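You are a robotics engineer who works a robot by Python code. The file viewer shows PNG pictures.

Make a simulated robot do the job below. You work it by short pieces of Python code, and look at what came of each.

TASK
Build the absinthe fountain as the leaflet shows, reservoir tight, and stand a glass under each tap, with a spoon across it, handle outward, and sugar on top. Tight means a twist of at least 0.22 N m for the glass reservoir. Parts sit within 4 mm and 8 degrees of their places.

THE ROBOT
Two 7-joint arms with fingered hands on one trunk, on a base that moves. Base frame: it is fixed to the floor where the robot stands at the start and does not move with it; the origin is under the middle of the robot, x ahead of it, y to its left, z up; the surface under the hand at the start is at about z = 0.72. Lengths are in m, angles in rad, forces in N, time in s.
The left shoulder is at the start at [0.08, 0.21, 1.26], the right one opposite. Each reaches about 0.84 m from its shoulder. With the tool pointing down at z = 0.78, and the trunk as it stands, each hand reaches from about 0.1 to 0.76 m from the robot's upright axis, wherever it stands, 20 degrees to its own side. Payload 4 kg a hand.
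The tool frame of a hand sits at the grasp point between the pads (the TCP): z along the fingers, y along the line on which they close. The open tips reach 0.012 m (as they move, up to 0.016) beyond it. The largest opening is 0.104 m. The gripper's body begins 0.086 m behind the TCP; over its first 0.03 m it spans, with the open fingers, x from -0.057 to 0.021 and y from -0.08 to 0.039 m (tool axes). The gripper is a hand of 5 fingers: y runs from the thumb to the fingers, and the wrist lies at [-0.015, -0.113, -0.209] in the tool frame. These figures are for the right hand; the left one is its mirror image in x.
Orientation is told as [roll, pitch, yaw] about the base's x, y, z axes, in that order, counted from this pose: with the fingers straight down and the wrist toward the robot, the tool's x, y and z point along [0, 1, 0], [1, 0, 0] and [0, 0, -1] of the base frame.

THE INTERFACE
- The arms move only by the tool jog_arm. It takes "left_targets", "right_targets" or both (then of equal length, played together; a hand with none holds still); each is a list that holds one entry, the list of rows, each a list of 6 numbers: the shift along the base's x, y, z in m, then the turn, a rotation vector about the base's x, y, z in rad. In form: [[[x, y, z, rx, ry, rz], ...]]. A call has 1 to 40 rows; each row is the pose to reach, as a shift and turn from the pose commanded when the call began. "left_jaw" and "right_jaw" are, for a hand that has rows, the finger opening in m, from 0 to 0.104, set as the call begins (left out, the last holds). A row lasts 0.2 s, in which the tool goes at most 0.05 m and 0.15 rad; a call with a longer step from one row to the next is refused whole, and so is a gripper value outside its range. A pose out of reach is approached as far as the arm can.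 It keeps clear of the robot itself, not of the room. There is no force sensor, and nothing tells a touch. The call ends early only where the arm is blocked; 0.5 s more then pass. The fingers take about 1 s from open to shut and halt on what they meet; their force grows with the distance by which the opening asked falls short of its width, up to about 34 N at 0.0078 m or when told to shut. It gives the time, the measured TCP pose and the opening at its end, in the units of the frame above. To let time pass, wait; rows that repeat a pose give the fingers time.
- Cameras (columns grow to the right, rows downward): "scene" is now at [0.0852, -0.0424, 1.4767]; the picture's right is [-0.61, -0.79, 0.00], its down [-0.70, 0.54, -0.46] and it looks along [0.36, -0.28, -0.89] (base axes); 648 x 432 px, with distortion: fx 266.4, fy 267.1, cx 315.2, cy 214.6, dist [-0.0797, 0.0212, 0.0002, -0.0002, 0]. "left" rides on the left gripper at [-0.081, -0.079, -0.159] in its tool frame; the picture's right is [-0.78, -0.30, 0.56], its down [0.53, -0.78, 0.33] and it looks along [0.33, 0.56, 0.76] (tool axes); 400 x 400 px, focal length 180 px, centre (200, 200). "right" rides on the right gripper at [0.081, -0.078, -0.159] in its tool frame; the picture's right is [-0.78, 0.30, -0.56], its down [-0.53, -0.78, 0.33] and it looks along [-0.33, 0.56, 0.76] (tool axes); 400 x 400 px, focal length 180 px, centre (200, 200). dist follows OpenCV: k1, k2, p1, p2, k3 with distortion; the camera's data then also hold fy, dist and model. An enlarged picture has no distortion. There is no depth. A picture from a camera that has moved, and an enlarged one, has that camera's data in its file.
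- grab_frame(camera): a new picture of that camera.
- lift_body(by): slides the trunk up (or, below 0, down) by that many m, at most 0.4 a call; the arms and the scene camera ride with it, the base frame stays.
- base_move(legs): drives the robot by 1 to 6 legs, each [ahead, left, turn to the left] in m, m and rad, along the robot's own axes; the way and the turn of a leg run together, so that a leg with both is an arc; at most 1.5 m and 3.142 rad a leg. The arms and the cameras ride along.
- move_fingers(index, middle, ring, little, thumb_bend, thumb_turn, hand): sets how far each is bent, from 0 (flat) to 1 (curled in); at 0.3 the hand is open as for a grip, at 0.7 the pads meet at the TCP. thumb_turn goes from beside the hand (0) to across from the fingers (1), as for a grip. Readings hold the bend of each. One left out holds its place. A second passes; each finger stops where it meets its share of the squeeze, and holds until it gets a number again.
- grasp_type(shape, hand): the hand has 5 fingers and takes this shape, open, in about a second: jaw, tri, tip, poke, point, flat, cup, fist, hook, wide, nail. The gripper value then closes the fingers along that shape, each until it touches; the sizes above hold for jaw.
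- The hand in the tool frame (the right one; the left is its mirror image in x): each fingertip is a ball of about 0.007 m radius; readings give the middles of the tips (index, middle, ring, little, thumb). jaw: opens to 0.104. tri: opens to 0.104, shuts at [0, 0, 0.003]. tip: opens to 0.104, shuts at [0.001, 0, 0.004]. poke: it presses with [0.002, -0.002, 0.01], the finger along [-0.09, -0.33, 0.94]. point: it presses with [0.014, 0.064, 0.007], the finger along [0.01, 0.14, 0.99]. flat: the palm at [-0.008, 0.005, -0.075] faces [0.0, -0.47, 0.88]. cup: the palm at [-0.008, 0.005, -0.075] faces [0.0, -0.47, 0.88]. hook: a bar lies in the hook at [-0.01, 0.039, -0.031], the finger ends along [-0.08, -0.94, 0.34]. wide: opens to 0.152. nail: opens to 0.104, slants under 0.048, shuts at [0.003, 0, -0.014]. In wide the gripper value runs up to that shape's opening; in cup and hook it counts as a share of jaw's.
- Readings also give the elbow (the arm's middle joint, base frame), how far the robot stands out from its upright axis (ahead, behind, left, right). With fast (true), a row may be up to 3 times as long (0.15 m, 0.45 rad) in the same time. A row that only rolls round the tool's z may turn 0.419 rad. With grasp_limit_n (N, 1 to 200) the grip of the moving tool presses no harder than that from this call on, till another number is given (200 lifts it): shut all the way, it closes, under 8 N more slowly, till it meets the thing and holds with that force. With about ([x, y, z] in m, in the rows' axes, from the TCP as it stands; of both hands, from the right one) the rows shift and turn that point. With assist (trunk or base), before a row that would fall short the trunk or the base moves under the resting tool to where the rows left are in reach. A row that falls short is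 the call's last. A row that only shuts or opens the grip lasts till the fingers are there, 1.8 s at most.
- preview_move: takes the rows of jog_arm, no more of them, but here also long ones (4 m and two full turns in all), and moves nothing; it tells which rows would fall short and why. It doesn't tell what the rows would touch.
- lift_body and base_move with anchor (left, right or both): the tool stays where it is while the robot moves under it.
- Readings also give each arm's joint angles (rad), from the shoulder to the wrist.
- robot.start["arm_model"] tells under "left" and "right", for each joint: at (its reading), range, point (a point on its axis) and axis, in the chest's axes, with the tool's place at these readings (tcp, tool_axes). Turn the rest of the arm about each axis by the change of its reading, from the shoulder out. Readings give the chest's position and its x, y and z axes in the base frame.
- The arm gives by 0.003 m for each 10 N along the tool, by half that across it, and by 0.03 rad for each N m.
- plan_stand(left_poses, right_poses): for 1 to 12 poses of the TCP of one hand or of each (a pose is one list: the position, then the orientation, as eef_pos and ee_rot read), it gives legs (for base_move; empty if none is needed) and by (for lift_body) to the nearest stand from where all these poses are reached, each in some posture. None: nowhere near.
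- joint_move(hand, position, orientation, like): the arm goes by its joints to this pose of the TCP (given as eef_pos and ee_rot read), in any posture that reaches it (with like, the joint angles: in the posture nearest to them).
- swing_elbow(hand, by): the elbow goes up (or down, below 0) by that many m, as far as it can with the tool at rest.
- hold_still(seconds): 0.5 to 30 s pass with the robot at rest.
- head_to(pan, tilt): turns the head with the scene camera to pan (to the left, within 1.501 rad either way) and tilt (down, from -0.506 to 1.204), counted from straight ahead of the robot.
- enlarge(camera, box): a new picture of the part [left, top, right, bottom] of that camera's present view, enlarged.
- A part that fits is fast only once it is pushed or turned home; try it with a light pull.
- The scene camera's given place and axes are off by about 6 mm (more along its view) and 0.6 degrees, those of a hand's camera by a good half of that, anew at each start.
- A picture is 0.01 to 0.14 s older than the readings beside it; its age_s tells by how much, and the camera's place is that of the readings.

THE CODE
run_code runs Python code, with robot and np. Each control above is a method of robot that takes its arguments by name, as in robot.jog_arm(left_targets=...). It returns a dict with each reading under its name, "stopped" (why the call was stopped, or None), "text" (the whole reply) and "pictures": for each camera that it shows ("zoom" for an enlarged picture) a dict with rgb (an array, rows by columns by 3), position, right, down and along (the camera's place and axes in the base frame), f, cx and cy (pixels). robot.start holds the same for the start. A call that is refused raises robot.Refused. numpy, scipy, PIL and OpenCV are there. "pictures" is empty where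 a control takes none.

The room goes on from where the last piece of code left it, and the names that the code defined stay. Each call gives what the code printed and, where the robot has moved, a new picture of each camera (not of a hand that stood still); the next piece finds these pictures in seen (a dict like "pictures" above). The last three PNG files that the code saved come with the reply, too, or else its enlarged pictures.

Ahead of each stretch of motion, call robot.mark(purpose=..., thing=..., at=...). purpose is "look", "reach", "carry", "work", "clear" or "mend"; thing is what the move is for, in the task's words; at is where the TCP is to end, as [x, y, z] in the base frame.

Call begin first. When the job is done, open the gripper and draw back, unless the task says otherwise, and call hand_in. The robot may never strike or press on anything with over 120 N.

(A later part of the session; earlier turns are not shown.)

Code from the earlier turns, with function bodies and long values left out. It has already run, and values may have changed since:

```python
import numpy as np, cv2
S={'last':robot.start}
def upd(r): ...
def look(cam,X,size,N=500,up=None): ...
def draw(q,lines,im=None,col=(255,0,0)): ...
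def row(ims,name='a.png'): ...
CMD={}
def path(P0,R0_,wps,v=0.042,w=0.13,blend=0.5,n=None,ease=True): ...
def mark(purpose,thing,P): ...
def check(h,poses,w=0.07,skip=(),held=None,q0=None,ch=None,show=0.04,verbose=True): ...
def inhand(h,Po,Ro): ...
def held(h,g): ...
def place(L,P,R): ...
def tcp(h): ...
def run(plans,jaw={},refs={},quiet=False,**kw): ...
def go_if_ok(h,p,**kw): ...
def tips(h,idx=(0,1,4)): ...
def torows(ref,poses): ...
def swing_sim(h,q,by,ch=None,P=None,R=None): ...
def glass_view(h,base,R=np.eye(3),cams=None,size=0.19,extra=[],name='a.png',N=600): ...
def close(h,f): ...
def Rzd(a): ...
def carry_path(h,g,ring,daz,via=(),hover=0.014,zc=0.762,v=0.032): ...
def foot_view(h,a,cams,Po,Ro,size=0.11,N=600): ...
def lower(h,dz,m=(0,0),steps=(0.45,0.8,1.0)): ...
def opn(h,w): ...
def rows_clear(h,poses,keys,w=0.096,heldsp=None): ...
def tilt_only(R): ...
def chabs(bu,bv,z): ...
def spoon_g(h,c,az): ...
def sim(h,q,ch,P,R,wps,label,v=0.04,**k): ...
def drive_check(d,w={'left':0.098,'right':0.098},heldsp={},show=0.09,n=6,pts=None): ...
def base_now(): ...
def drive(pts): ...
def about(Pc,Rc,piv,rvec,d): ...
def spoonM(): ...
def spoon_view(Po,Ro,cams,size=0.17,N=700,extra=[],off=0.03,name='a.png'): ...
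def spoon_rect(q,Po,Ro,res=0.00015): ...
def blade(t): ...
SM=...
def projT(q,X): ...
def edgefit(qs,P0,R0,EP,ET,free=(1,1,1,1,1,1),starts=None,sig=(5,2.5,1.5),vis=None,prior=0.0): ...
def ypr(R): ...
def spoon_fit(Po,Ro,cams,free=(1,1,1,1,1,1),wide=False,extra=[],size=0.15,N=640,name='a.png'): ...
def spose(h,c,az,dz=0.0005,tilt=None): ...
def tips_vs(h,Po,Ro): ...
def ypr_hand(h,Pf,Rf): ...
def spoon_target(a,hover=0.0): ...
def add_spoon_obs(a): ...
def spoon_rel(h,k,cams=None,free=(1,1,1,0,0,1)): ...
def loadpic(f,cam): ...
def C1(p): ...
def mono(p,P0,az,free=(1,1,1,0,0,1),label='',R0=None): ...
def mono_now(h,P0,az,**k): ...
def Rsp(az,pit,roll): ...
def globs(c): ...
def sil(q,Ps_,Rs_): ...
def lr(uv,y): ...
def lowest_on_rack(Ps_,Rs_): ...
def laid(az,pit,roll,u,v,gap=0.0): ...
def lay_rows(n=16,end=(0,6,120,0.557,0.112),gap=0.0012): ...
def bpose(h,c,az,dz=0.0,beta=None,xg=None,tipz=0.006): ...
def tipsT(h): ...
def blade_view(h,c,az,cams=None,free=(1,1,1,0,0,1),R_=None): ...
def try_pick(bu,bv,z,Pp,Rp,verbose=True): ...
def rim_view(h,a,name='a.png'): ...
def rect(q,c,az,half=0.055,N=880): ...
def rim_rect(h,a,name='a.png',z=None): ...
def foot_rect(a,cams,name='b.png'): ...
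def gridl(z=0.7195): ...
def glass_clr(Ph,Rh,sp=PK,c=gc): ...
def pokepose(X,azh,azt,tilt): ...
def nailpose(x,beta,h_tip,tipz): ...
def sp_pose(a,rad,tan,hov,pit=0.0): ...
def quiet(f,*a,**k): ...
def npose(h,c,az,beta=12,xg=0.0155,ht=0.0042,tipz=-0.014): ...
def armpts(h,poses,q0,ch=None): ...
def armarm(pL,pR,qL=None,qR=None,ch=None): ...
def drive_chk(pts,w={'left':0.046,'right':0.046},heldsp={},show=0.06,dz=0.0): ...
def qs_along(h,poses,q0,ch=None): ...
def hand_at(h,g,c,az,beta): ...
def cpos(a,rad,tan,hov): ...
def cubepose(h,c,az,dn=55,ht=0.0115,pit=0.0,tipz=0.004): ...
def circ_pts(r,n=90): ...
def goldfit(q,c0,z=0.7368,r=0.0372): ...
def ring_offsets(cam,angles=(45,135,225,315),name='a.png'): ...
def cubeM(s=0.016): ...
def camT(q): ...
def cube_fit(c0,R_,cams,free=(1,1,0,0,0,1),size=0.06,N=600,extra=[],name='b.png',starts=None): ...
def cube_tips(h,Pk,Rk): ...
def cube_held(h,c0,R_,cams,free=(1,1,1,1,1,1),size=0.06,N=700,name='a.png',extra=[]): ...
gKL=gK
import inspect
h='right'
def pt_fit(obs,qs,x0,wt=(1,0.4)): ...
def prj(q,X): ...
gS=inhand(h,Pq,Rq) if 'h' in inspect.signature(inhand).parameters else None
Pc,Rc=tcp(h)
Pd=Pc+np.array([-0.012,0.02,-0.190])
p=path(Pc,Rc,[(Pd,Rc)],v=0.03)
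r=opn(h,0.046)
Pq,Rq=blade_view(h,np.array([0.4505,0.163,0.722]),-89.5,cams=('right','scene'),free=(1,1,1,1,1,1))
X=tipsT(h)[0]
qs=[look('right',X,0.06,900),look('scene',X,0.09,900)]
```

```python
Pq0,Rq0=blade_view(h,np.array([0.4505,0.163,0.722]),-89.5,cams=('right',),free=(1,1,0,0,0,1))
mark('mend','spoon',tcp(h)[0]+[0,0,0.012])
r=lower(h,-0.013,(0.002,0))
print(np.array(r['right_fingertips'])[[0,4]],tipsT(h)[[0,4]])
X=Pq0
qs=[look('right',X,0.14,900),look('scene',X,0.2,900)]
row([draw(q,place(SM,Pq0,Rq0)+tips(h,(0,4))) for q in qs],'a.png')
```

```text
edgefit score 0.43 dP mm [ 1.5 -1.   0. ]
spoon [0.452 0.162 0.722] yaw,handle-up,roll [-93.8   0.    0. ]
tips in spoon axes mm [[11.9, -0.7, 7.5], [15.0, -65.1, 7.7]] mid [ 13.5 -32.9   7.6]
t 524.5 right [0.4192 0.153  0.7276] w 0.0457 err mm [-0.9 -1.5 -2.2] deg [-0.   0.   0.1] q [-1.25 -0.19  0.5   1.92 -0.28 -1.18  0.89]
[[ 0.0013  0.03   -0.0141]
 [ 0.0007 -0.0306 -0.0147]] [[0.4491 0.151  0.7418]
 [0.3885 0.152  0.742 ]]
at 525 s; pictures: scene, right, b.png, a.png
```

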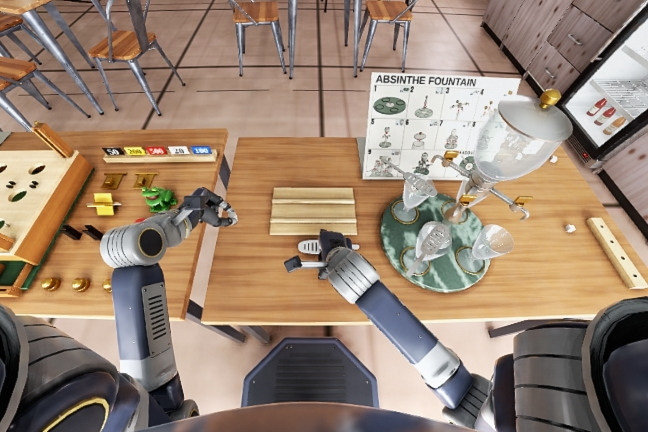

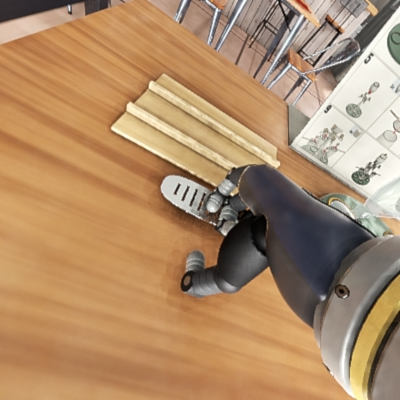

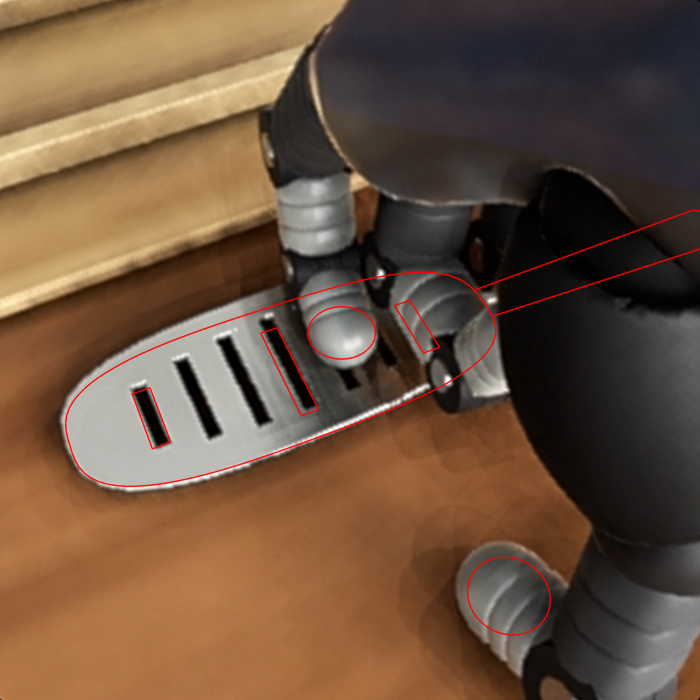

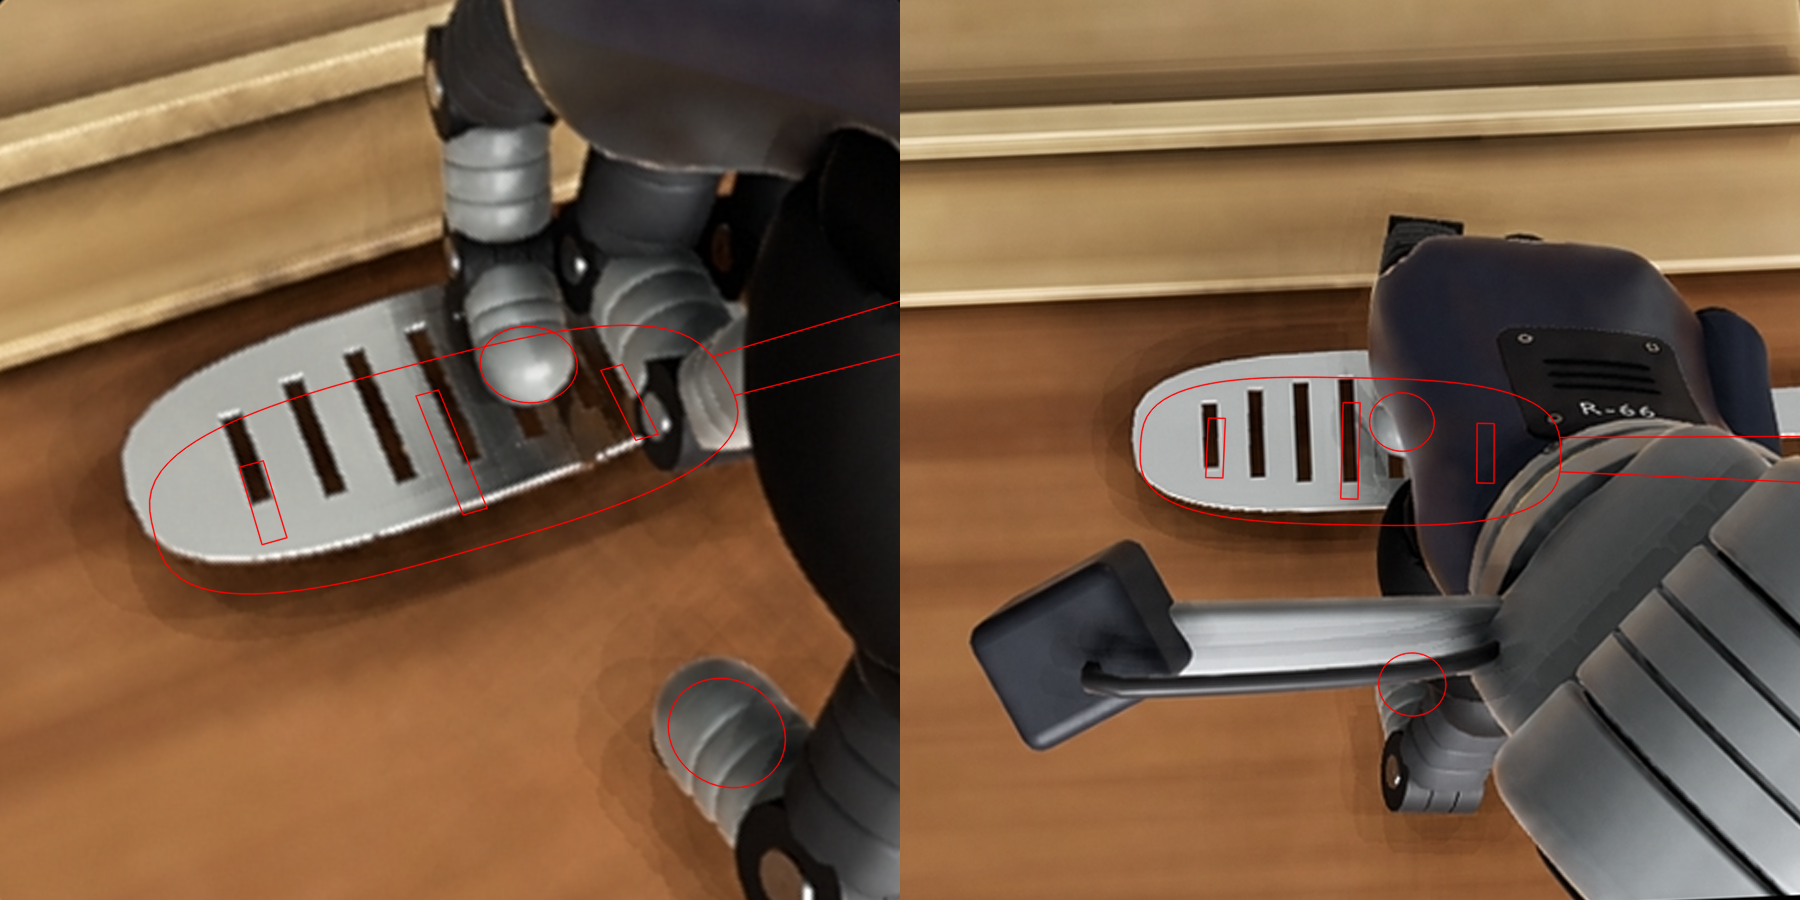

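```python
mark('mend','spoon',tcp(h)[0]+[-0.02,0,0.007])
Pc,Rc=CMD[h]
r=run({h:[(Pc+np.array([-0.009,0.002,0.004]),Rc),(Pc+np.array([-0.02,0.004,0.0075]),Rc)]},refs={h:CMD[h]})
r=upd(robot.grasp_type(shape='tip',hand='right'))
print(r['stopped'],r['right_width'],np.array(r['right_fingertips'])[[0,4]],tipsT(h)[[0,4]])
X=np.array([0.43,0.15,0.722])
qs=[look('right',X,0.2,900),look('scene',X,0.25,900)]
row([draw(q,tips(h,(0,4))) for q in qs],'a.png')
```

```text
t 525.3 right [0.3988 0.1571 0.7359] w 0.0463 err mm [-1.3 -1.4 -1.4] deg [ 0.  -0.1  0.1] q [-1.27 -0.22  0.44  1.97 -0.32 -1.23  0.97]
None 0.0999 [[-0.0001  0.0553  0.0034]
 [ 0.0007 -0.0587  0.0022]] [[0.4545 0.1562 0.7326]
 [0.3405 0.1599 0.7332]]
at 527 s; pictures: scene, right, a.png
```

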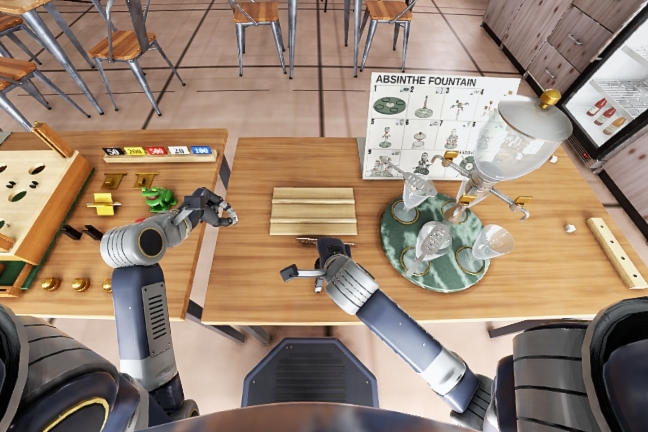

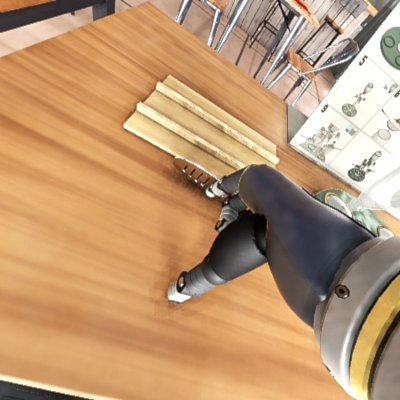

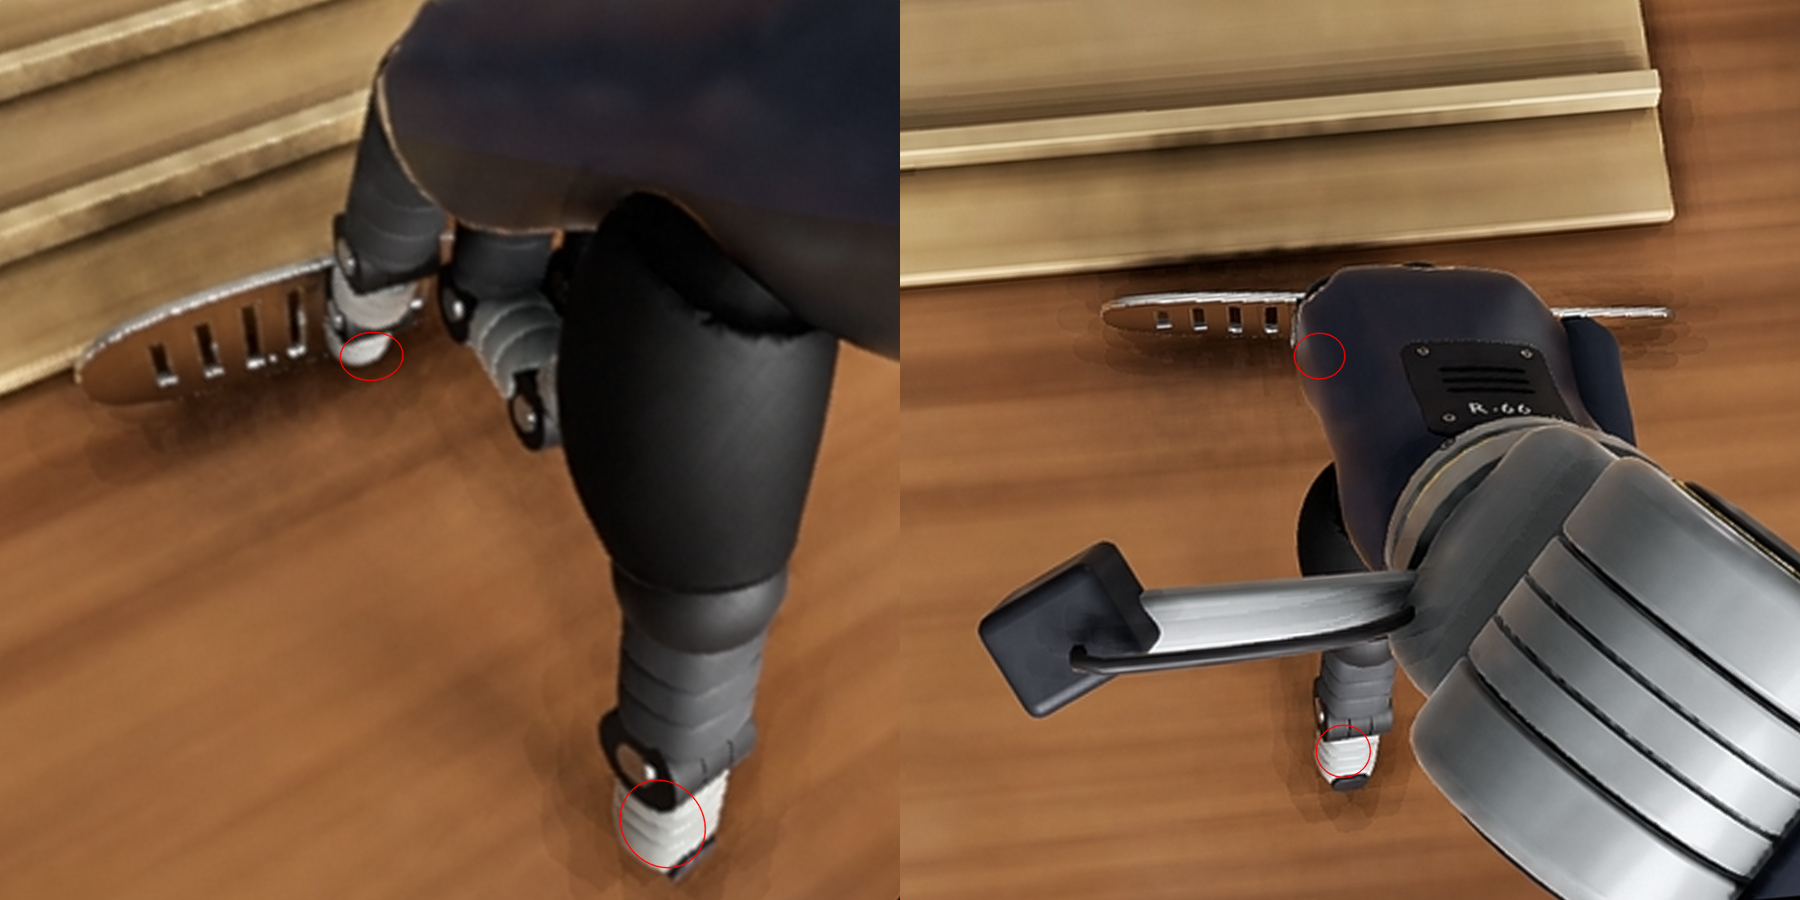

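```python
tp=tipsT(h)
qa=look('right',tp[4],0.045,660); qb=look('right',tp[0]+[0,0.015,0.003],0.09,660); qc=look('scene',tp[4],0.05,660)
row([draw(q,[]) for q in (qa,qb,qc)],'a.png')
ql=look('left',tp[0],0.25,700); qd=look('scene',tp[0],0.2,1000)
row([draw(ql,tips(h,(0,4))),draw(qd,[])],'b.png')
```

```text
Traceback (most recent call last):
  File "code330", line 5, in <module>
    row([draw(ql,tips(h,(0,4))),draw(qd,[])],'b.png')
    ~~~^^^^^^^^^^^^^^^^^^^^^^^^^^^^^^^^^^^^^^^^^^^^^^
ValueError: all the input array dimensions except for the concatenation axis must match exactly, but along dimension 0, the array at index 0 has size 700 and the array at index 1 has size 1000
at 527 s; pictures: a.png
```

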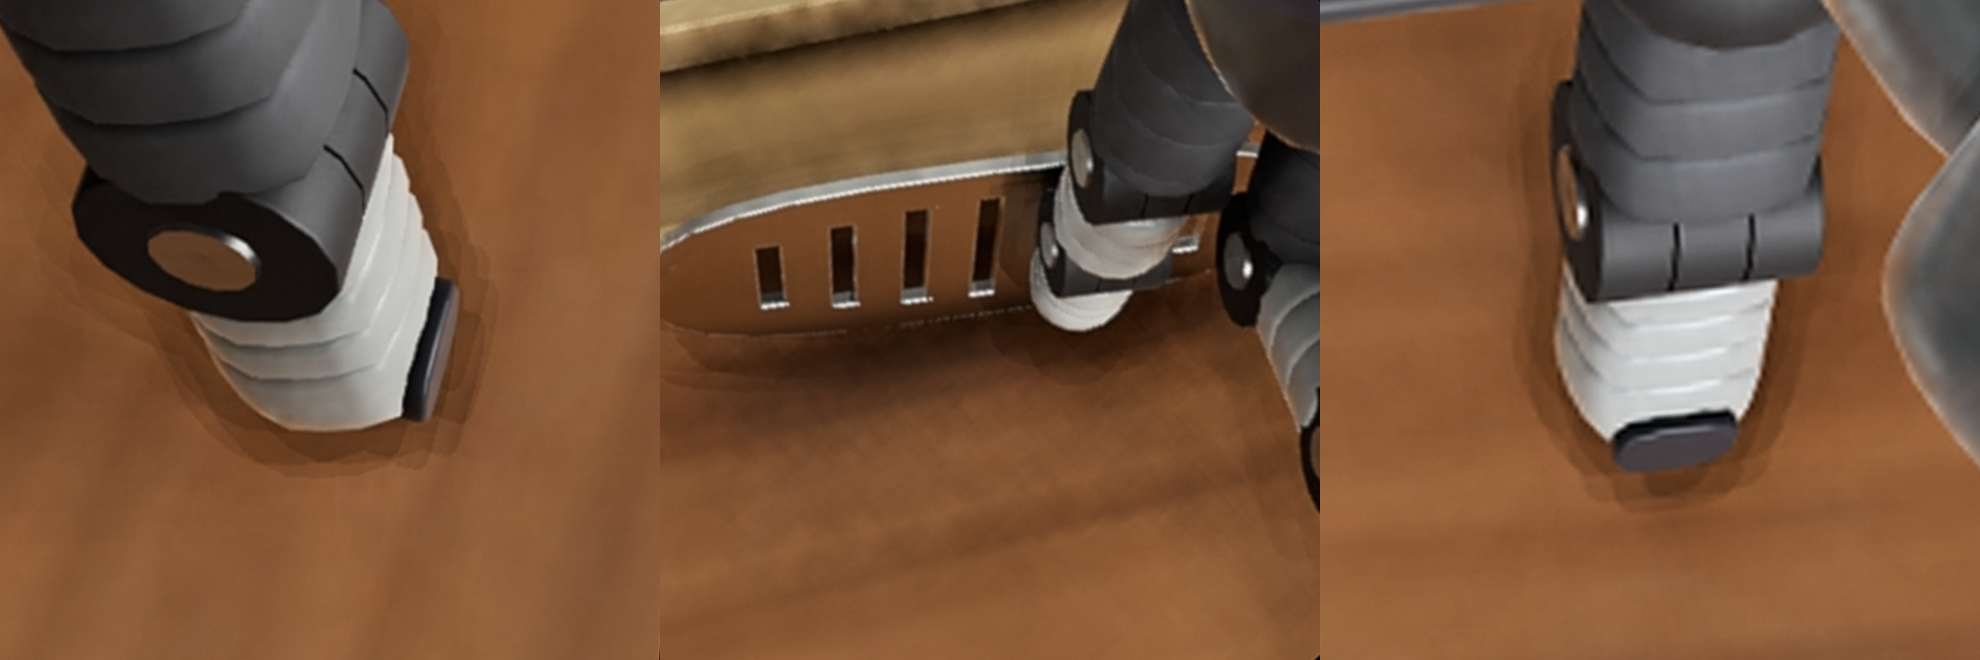

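```python
mark('mend','spoon',tcp(h)[0]+[0,-0.02,-0.012])
r=upd(robot.grasp_type(shape='nail',hand='right'))
print(r['stopped'],r['right_width'],np.array(r['right_fingertips'])[[0,4]],tipsT(h)[[0,4]])
Pc,Rc=CMD[h]
r=run({h:[(Pc+np.array([0,-0.005,0.002]),Rc),(Pc+np.array([0,-0.015,0.002]),Rc),(Pc+np.array([0,-0.02,0.0]),Rc),(Pc+np.array([0,-0.022,-0.004]),Rc),(Pc+np.array([0,-0.022,-0.008]),Rc)]},jaw={h:0.046},refs={h:CMD[h]})
print(np.array(r['right_fingertips'])[[0,4]],tipsT(h)[[0,4]])
tp=tipsT(h)
Pq,Rq=blade_view(h,tp[0]+[0.003,0.012,-0.005],-89.5,cams=('right','scene'),free=(1,1,1,1,1,1))
```

```text
None 0.0963 [[-0.0002  0.0582  0.0024]
 [ 0.0006 -0.06    0.0014]] [[0.4576 0.1562 0.7337]
 [0.3394 0.1599 0.7342]]
t 530.2 right [0.4014 0.1358 0.7325] w 0.0731 err mm [ 1.2 -0.8  3.2] deg [ 0.1 -1.   0.2] q [-1.24 -0.3   0.45  2.   -0.28 -1.16  0.96]
[[ 0.0016  0.0492  0.0049]
 [-0.0004 -0.0296 -0.0118]] [[0.4507 0.1369 0.7291]
 [0.3715 0.134  0.7433]]
edgefit score 0.31 dP mm [ 0.8 -0.1 23.1]
spoon [0.4545 0.1487 0.7472] yaw,handle-up,roll [-97.8   1.4 -11.9]
tips in spoon axes mm [[11.2, 2.0, -17.8], [25.3, -77.3, -20.3]] mid [ 18.2 -37.7 -19. ]
at 540 s; pictures: scene, right, b.png
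```

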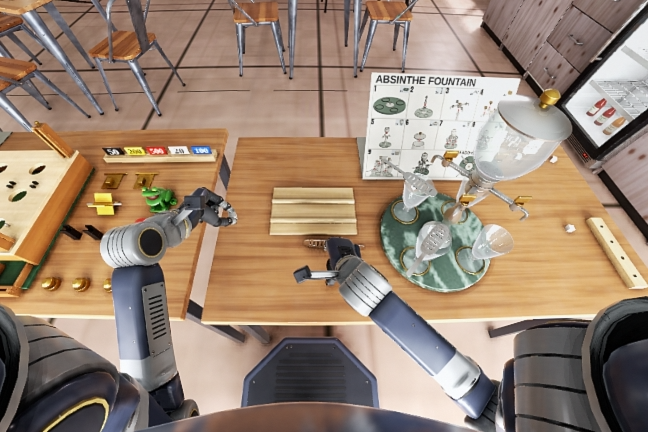

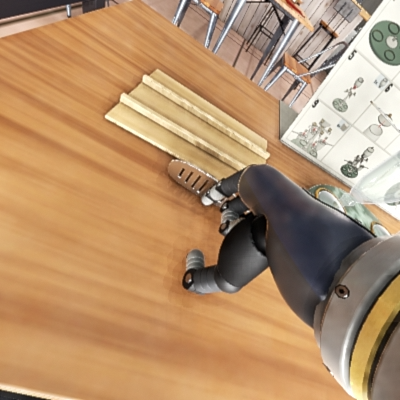

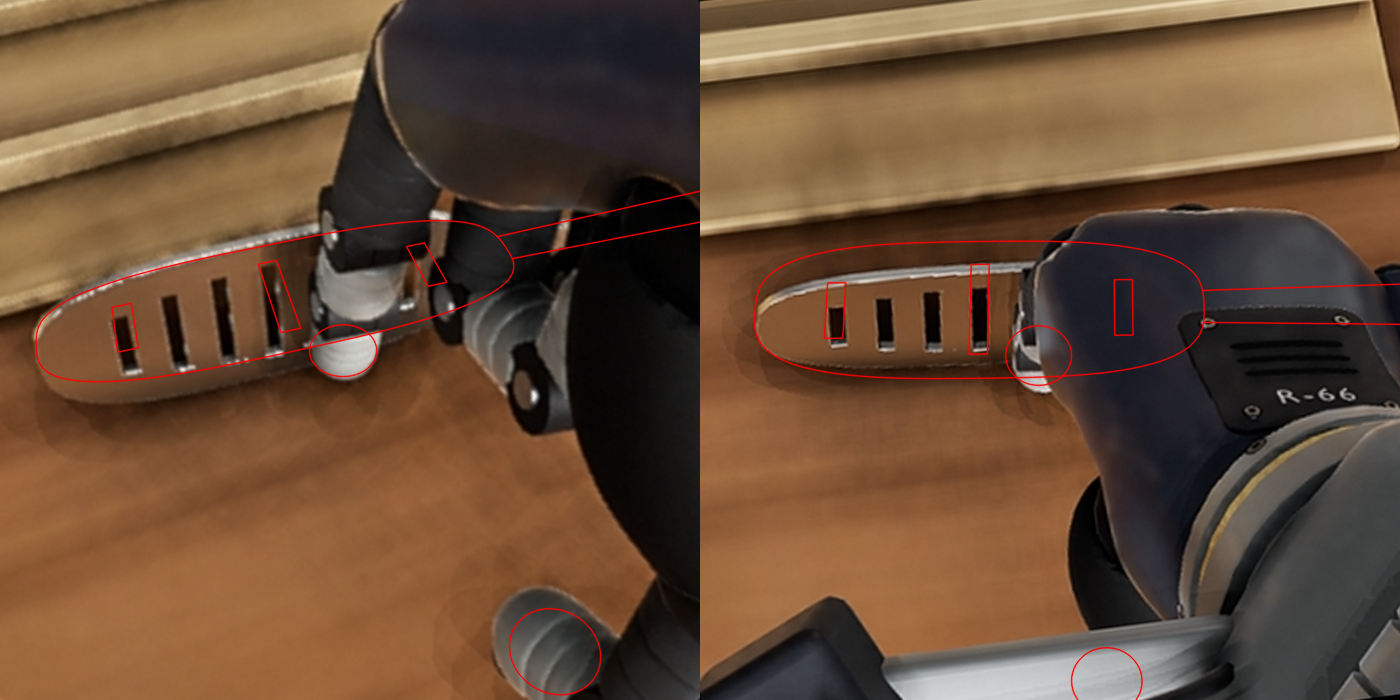

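```python
Pc,Rc=CMD[h]
mark('mend','spoon',Pc+[0,0,0.016])
r=run({h:[(Pc+np.array([0,0,0.008]),Rc),(Pc+np.array([0,0,0.015]),Rc),(Pc+np.array([0,0,0.017]),Rc)]},jaw={h:0.04},refs={h:CMD[h]},grasp_limit_n=12)
print(np.array(r['right_fingertips'])[[0,4]],tipsT(h)[[0,4]])
tp=tipsT(h)
X=tp[0]+[0,0.0,-0.005]
qs=[look('right',X,0.14,900),look('scene',X,0.2,900)]
row([draw(q,tips(h,(0,4))) for q in qs],'a.png')
```

```text
t 542.1 right [0.4005 0.1359 0.7442] w 0.0553 err mm [ 0.4 -0.7 -2.1] deg [-0.   0.   0.1] q [-1.23 -0.27  0.46  2.03 -0.26 -1.23  0.92]
[[ 0.0014  0.0313  0.0069]
 [ 0.0013 -0.0228 -0.0123]] [[0.4319 0.1376 0.7378]
 [0.3777 0.1356 0.7564]]
at 549 s; pictures: scene, right, a.png
```

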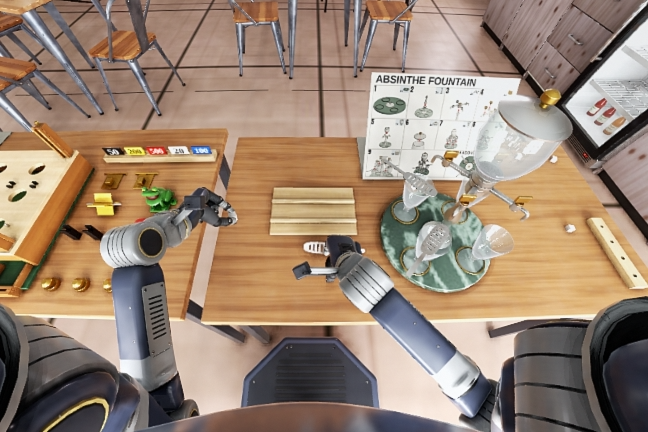

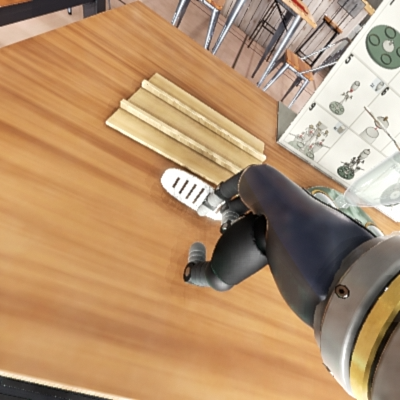

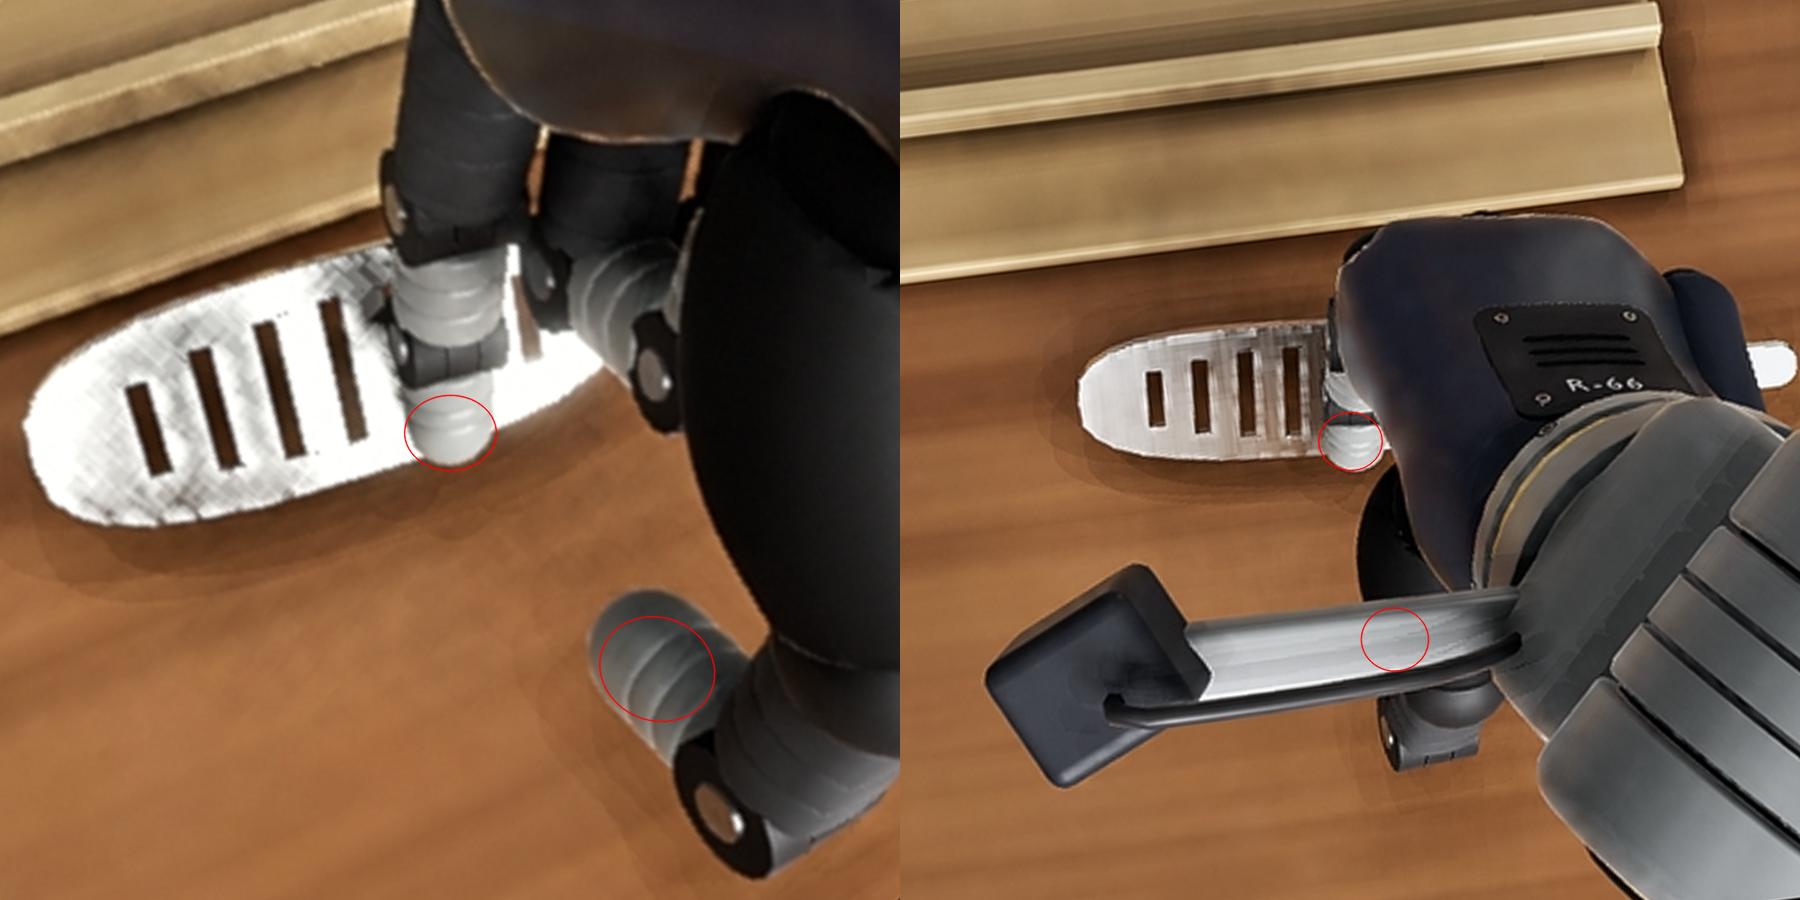

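```python
obs=[(0,(-31.9,7.3),(123,386)),(0,(-28.1,7.3),(148,381)),(0,(-31.9,-7.3),(150,477)),(0,(-28.1,-7.3),(175,472)),
(0,(-1.9,11.8),(318,300)),(0,(1.9,11.8),(341,296)),(0,(-1.9,-11.8),(347,444)),(0,(1.9,-11.8),(369,440)),(0,(28.1,-7.3),(524,362)),(0,(31.9,-7.3),(545,357)),
(1,(-31.9,7.3),(246,371)),(1,(-28.1,7.3),(264,370)),(1,(-31.9,-7.3),(249,428)),(1,(-28.1,-7.3),(267,427)),(1,(-1.9,-11.8),(386,436)),(1,(1.9,-11.8),(403,435)),(1,(-1.9,11.8),(383,347)),(1,(1.9,11.8),(400,346))]
Pq,Rq=pt_fit(obs,qs,np.r_[0.44,0.148,0.745,-90,0,45],wt=(1,0.7))
print('tips in spoon axes',np.round((tipsT(h)[[0,4]]-Pq)@Rq*1e3,1))
print('lowest',place(SM,Pq,Rq)[0][:,2].min(), 'handle end',Pq+Rq@[0.11,0,0])
row([draw(q,place(SM,Pq,Rq)+tips(h,(0,4))) for q in qs],'a.png')
print(S['last']['text'][:2500])
```

```text
[  0.4419   0.1497   0.748  -91.6462  -3.965   59.9459] 3.8 2.3
tips in spoon axes [[ 13.  -12.7   3.8]
 [ 15.2 -23.6  60.1]]
lowest 0.7315217519156122 handle end [0.4387 0.04   0.7404]
t: 542.1
left_eef_pos: [0.586, 0.1301, 0.8475]
left_ee_rot: [-0.593, -0.033, -0.084]
left_width: 0.0098
left_shape: tip
left_bend: [0.66, 1.0, 1.0, 1.0, 0.63, 1.0]
left_fingertips: [[-0.0011, 0.0099, 0.0044], [0.0092, -0.0021, -0.0592], [0.025, -0.004, -0.066], [0.0368, -0.0049, -0.0706], [-0.0012, -0.016, 0.0035]]
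left_joint angles: [-0.398, -0.152, 0.627, 2.169, 0.459, -1.243, 0.396]
left_elbow: [0.2252, 0.3351, 0.8532]
right_eef_pos: [0.4211, -0.0431, 0.7448]
right_ee_rot: [0.177, -0.006, -0.458]
right_width: 0.0553
right_shape: nail
right_bend: [0.49, 1.0, 1.0, 1.0, 0.5, 1.0]
right_fingertips: [[0.0014, 0.0313, 0.0069], [-0.0088, -0.0027, -0.0579], [-0.0259, -0.0038, -0.0656], [-0.0367, -0.0058, -0.0696], [0.0013, -0.0228, -0.0123]]
right_joint angles: [-1.229, -0.274, 0.464, 2.03, -0.258, -1.225, 0.915]
right_elbow: [0.0223, -0.1449, 0.8646]
right joints allow a turn about the tool's z of: [3.491, -1.396]
trunk travel left (down, up): [-0.525, 0.315]
robot x, y, heading: [0.1148, 0.1448, -0.43]
stands out: [0.461, 0.27, 0.316, 0.37]
chest position: [0.1186, 0.1419, 1.1496]
chest axes: [[0.9073, -0.4205, -0.0012], [0.4205, 0.9073, -0.0001], [0.0012, -0.0004, 1.0]]
head pan, tilt: [0.0, 1.002]
at 552 s; pictures: a.png
```

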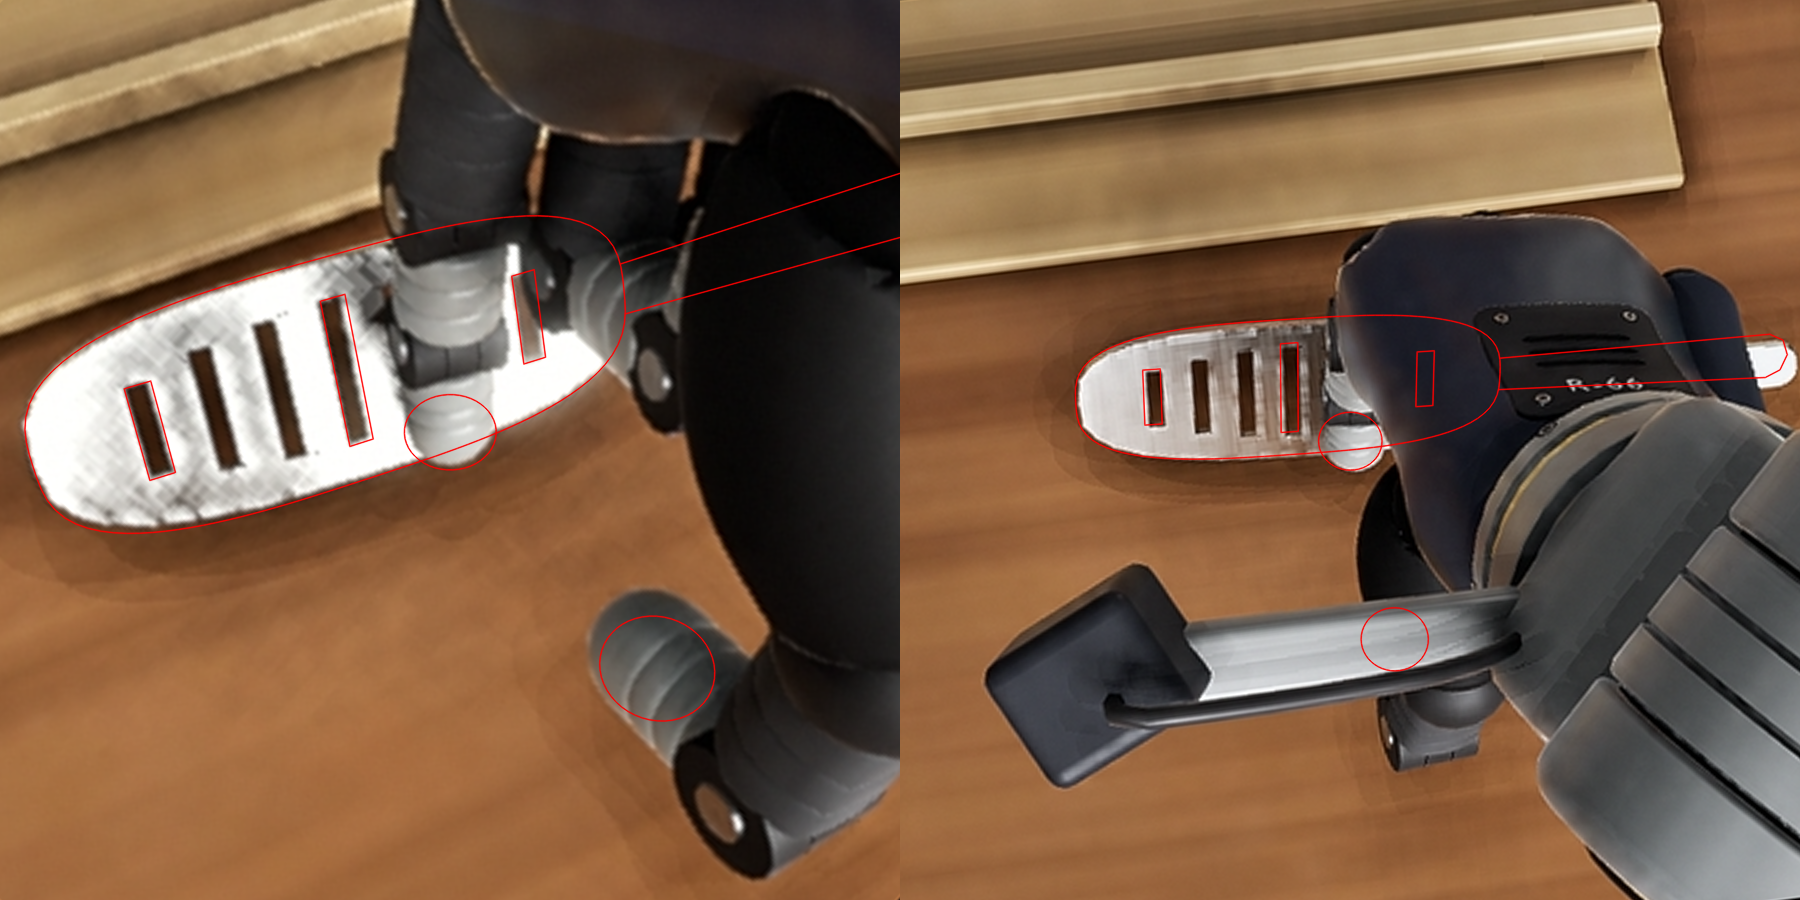

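```python
def rectT(cam,u0,u1,v0,v1,z,ppm=2500,name=None):
    q=look(cam,np.array([(u0+u1)/2,(v0+v1)/2,z]),max(u1-u0,v1-v0)*1.5,1400)
    us=np.arange(u1,u0,-1/ppm); vs=np.arange(v1,v0,-1/ppm)
    UU,VV=np.meshgrid(us,vs,indexing='ij')
    px=prj(q,np.stack([UU,VV,np.full_like(UU,z)],-1)).astype(np.float32)
    import cv2
    im=cv2.remap(np.ascontiguousarray(q['rgb']),px[...,0],px[...,1],cv2.INTER_LINEAR)
    for v in np.arange(np.ceil(v0*50)/50,v1,0.02):
        c=int((v1-v)*ppm); cv2.line(im,(c,0),(c,15),(255,0,0),1); cv2.putText(im,'%.2f'%v,(c-18,30),0,0.45,(255,0,0),1)
    for u in np.arange(np.ceil(u0*50)/50,u1,0.02):
        c=int((u1-u)*ppm); cv2.line(im,(0,c),(15,c),(255,0,0),1); cv2.putText(im,'%.2f'%u,(18,c+4),0,0.45,(255,0,0),1)
    return im
im=rectT('scene',0.24,0.64,0.25,0.65,0.7195)
from PIL import Image
Image.fromarray(im).save('a.png')
print(tcp('left'))
```

```text
(array([0.478, 0.362, 0.848]), array([[-0.2644,  0.9402,  0.2149],
       [ 0.7861,  0.3391, -0.5168],
       [-0.5588,  0.0323, -0.8287]]))
at 557 s; pictures: a.png
```

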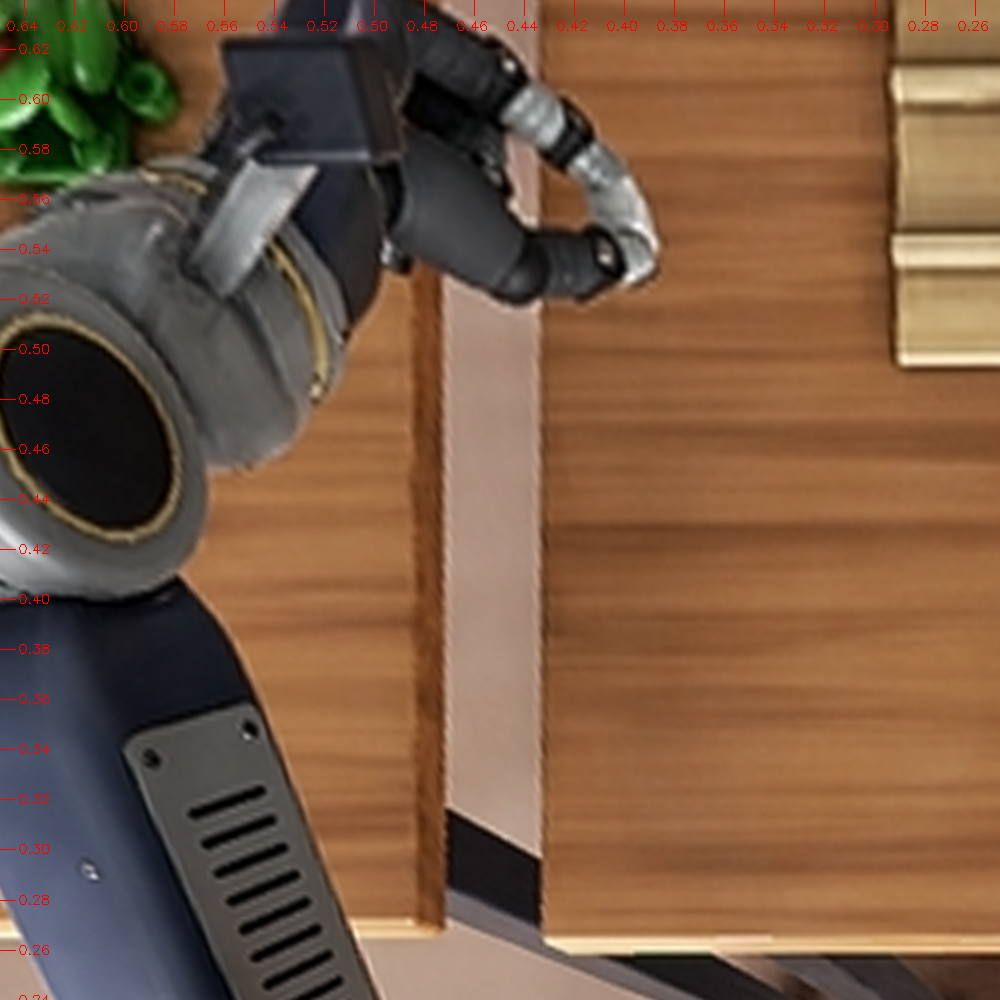

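```python
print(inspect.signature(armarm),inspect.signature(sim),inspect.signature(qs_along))
Pk,Rk=held('left',gKL); print('cube',Pk,Rk)
gS=inhand('right',Pq,Rq)
def lpinch(Ps,Rs,phi,xs=-0.028,ys=0.005,back=0.0):
    y=-Rs[:,2]; z=np.cos(np.radians(phi))*Rs[:,0]-np.sin(np.radians(phi))*Rs[:,1]; x=np.cross(y,z)
    R_=np.c_[x,y,z]; return Ps+Rs@np.array([xs,ys,0])-R_@np.array([0,0,0.004+back]),R_
PL,RL=tcp('left'); PR_,RR_=tcp('right')
for dyaw in (0,15,30):
  for phi in (40,50,60):
    Rr=Rzd(dyaw)@RR_; Pr=PR_+np.array([-0.03,0.02,0.025])
    Ps=Pr+Rr@gS[0]; Rs=Rr@gS[1]
    Pl,Rl=lpinch(Ps,Rs,phi); Pl2,_=lpinch(Ps,Rs,phi,back=0.04)
    p=path(PL,RL,[(Pl2,Rl),(Pl,Rl)])
    print('--',dyaw,phi,Pl.round(3)); check('left',p,0.03,show=0.025)
    print(robot.preview_move(left_targets=[torows(tcp('left'),p)])['text'].splitlines()[0])
```

```text
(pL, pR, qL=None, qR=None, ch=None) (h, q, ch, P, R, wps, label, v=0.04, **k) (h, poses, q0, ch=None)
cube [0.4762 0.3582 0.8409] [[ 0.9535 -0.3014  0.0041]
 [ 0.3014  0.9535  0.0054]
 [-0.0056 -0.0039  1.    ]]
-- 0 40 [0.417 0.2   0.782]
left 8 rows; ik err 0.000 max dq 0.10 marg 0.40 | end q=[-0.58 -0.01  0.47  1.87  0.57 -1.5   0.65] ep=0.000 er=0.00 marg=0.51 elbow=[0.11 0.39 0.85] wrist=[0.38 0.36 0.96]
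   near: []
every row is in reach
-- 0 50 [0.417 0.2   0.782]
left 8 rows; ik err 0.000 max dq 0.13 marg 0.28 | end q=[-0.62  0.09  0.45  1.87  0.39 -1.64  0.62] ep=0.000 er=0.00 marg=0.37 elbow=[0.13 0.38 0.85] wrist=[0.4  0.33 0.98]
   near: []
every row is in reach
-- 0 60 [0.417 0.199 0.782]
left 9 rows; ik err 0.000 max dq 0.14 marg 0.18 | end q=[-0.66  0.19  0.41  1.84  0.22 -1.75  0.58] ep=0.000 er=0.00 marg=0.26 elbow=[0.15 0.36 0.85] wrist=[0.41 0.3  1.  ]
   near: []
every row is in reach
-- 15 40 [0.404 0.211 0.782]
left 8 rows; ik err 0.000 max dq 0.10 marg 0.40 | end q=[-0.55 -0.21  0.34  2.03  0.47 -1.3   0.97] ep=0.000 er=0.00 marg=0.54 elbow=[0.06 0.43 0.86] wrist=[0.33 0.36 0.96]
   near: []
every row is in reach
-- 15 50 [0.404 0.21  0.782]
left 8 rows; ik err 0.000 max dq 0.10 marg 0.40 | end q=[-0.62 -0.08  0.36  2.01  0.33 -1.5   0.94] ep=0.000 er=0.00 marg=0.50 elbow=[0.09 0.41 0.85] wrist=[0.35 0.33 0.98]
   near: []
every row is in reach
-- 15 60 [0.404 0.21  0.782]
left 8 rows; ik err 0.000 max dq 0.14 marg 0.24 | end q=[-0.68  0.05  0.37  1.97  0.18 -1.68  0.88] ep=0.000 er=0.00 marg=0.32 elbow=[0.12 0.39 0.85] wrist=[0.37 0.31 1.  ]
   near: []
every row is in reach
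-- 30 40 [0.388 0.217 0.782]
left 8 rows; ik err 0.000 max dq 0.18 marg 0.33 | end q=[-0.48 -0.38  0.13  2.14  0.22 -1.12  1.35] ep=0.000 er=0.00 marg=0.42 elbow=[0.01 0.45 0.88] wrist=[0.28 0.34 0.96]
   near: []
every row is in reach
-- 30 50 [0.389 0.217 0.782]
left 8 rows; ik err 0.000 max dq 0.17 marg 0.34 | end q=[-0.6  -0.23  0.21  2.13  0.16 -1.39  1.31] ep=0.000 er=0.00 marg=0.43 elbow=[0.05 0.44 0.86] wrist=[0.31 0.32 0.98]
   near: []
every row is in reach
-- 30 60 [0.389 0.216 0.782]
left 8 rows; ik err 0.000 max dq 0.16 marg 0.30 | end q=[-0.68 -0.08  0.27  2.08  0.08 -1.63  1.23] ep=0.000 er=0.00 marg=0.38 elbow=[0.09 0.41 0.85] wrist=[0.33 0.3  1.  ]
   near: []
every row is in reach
at 571 s; pictures: scene
```

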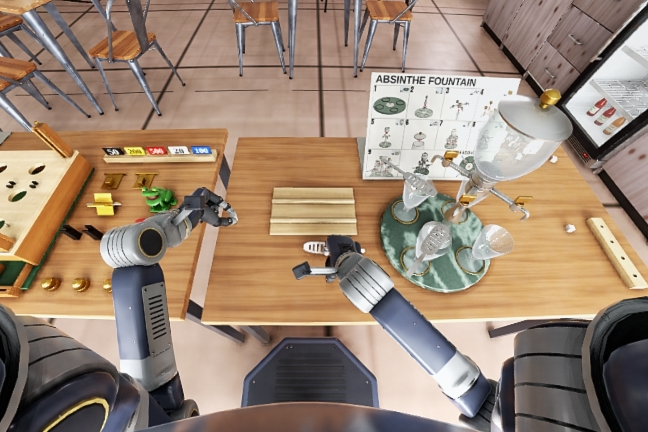

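```python
Rr=RR_; Pr=PR_+np.array([-0.03,0.015,0.025])
Ps=Pr+Rr@gS[0]; Rs=Rr@gS[1]
Pl,Rl=lpinch(Ps,Rs,45); Pl2,_=lpinch(Ps,Rs,45,back=0.04)
p=path(PL,RL,[(Pl2,Rl),(Pl,Rl)])
pr=path(PR_,RR_,[(Pr,Rr)],n=len(p))
print(armarm(p,pr))
dz=Pk[2]-0.7275-0.0012
pl=path(PL,RL,[(PL+[0,0,-dz],RL)],v=0.03)
pr=path(PR_,RR_,[(Pr,Rr)],n=len(pl))
check('left',pl,0.03); print(len(pl),len(pr))
mark('mend','sugar set aside to free the left hand for the spoon',pl[-1][0])
r=run({'left':pl,'right':pr})
print(held('left',gKL)[0])
```

```text
[138, 132, 124, 110, 84, 60, 43, 37]
left 6 rows; ik err 0.000 max dq 0.12 marg 0.42 | end q=[-0.43 -0.32  0.53  1.87  0.53 -0.79  0.32] ep=0.000 er=0.00 marg=0.69 elbow=[0.02 0.43 0.87] wrist=[0.32 0.44 0.9 ]
   near: ['table/hand 4mm r5 s16', 'table2/hand 29mm r5 s15']
6 6
t 575.0 left [0.4777 0.361  0.7358] w 0.0088 err mm [-0.3 -1.   0. ] deg [-0. -0. -0.] q [-0.4  -0.31  0.51  1.87  0.54 -0.79  0.31]
t 575.0 right [0.3703 0.1516 0.7698] w 0.055 err mm [-0.2  0.6  0.4] deg [-0.  0.  0.] q [-1.26 -0.27  0.36  2.13 -0.34 -1.36  1.  ]
[0.4759 0.3572 0.7287]
at 578 s; pictures: scene, right, left
```

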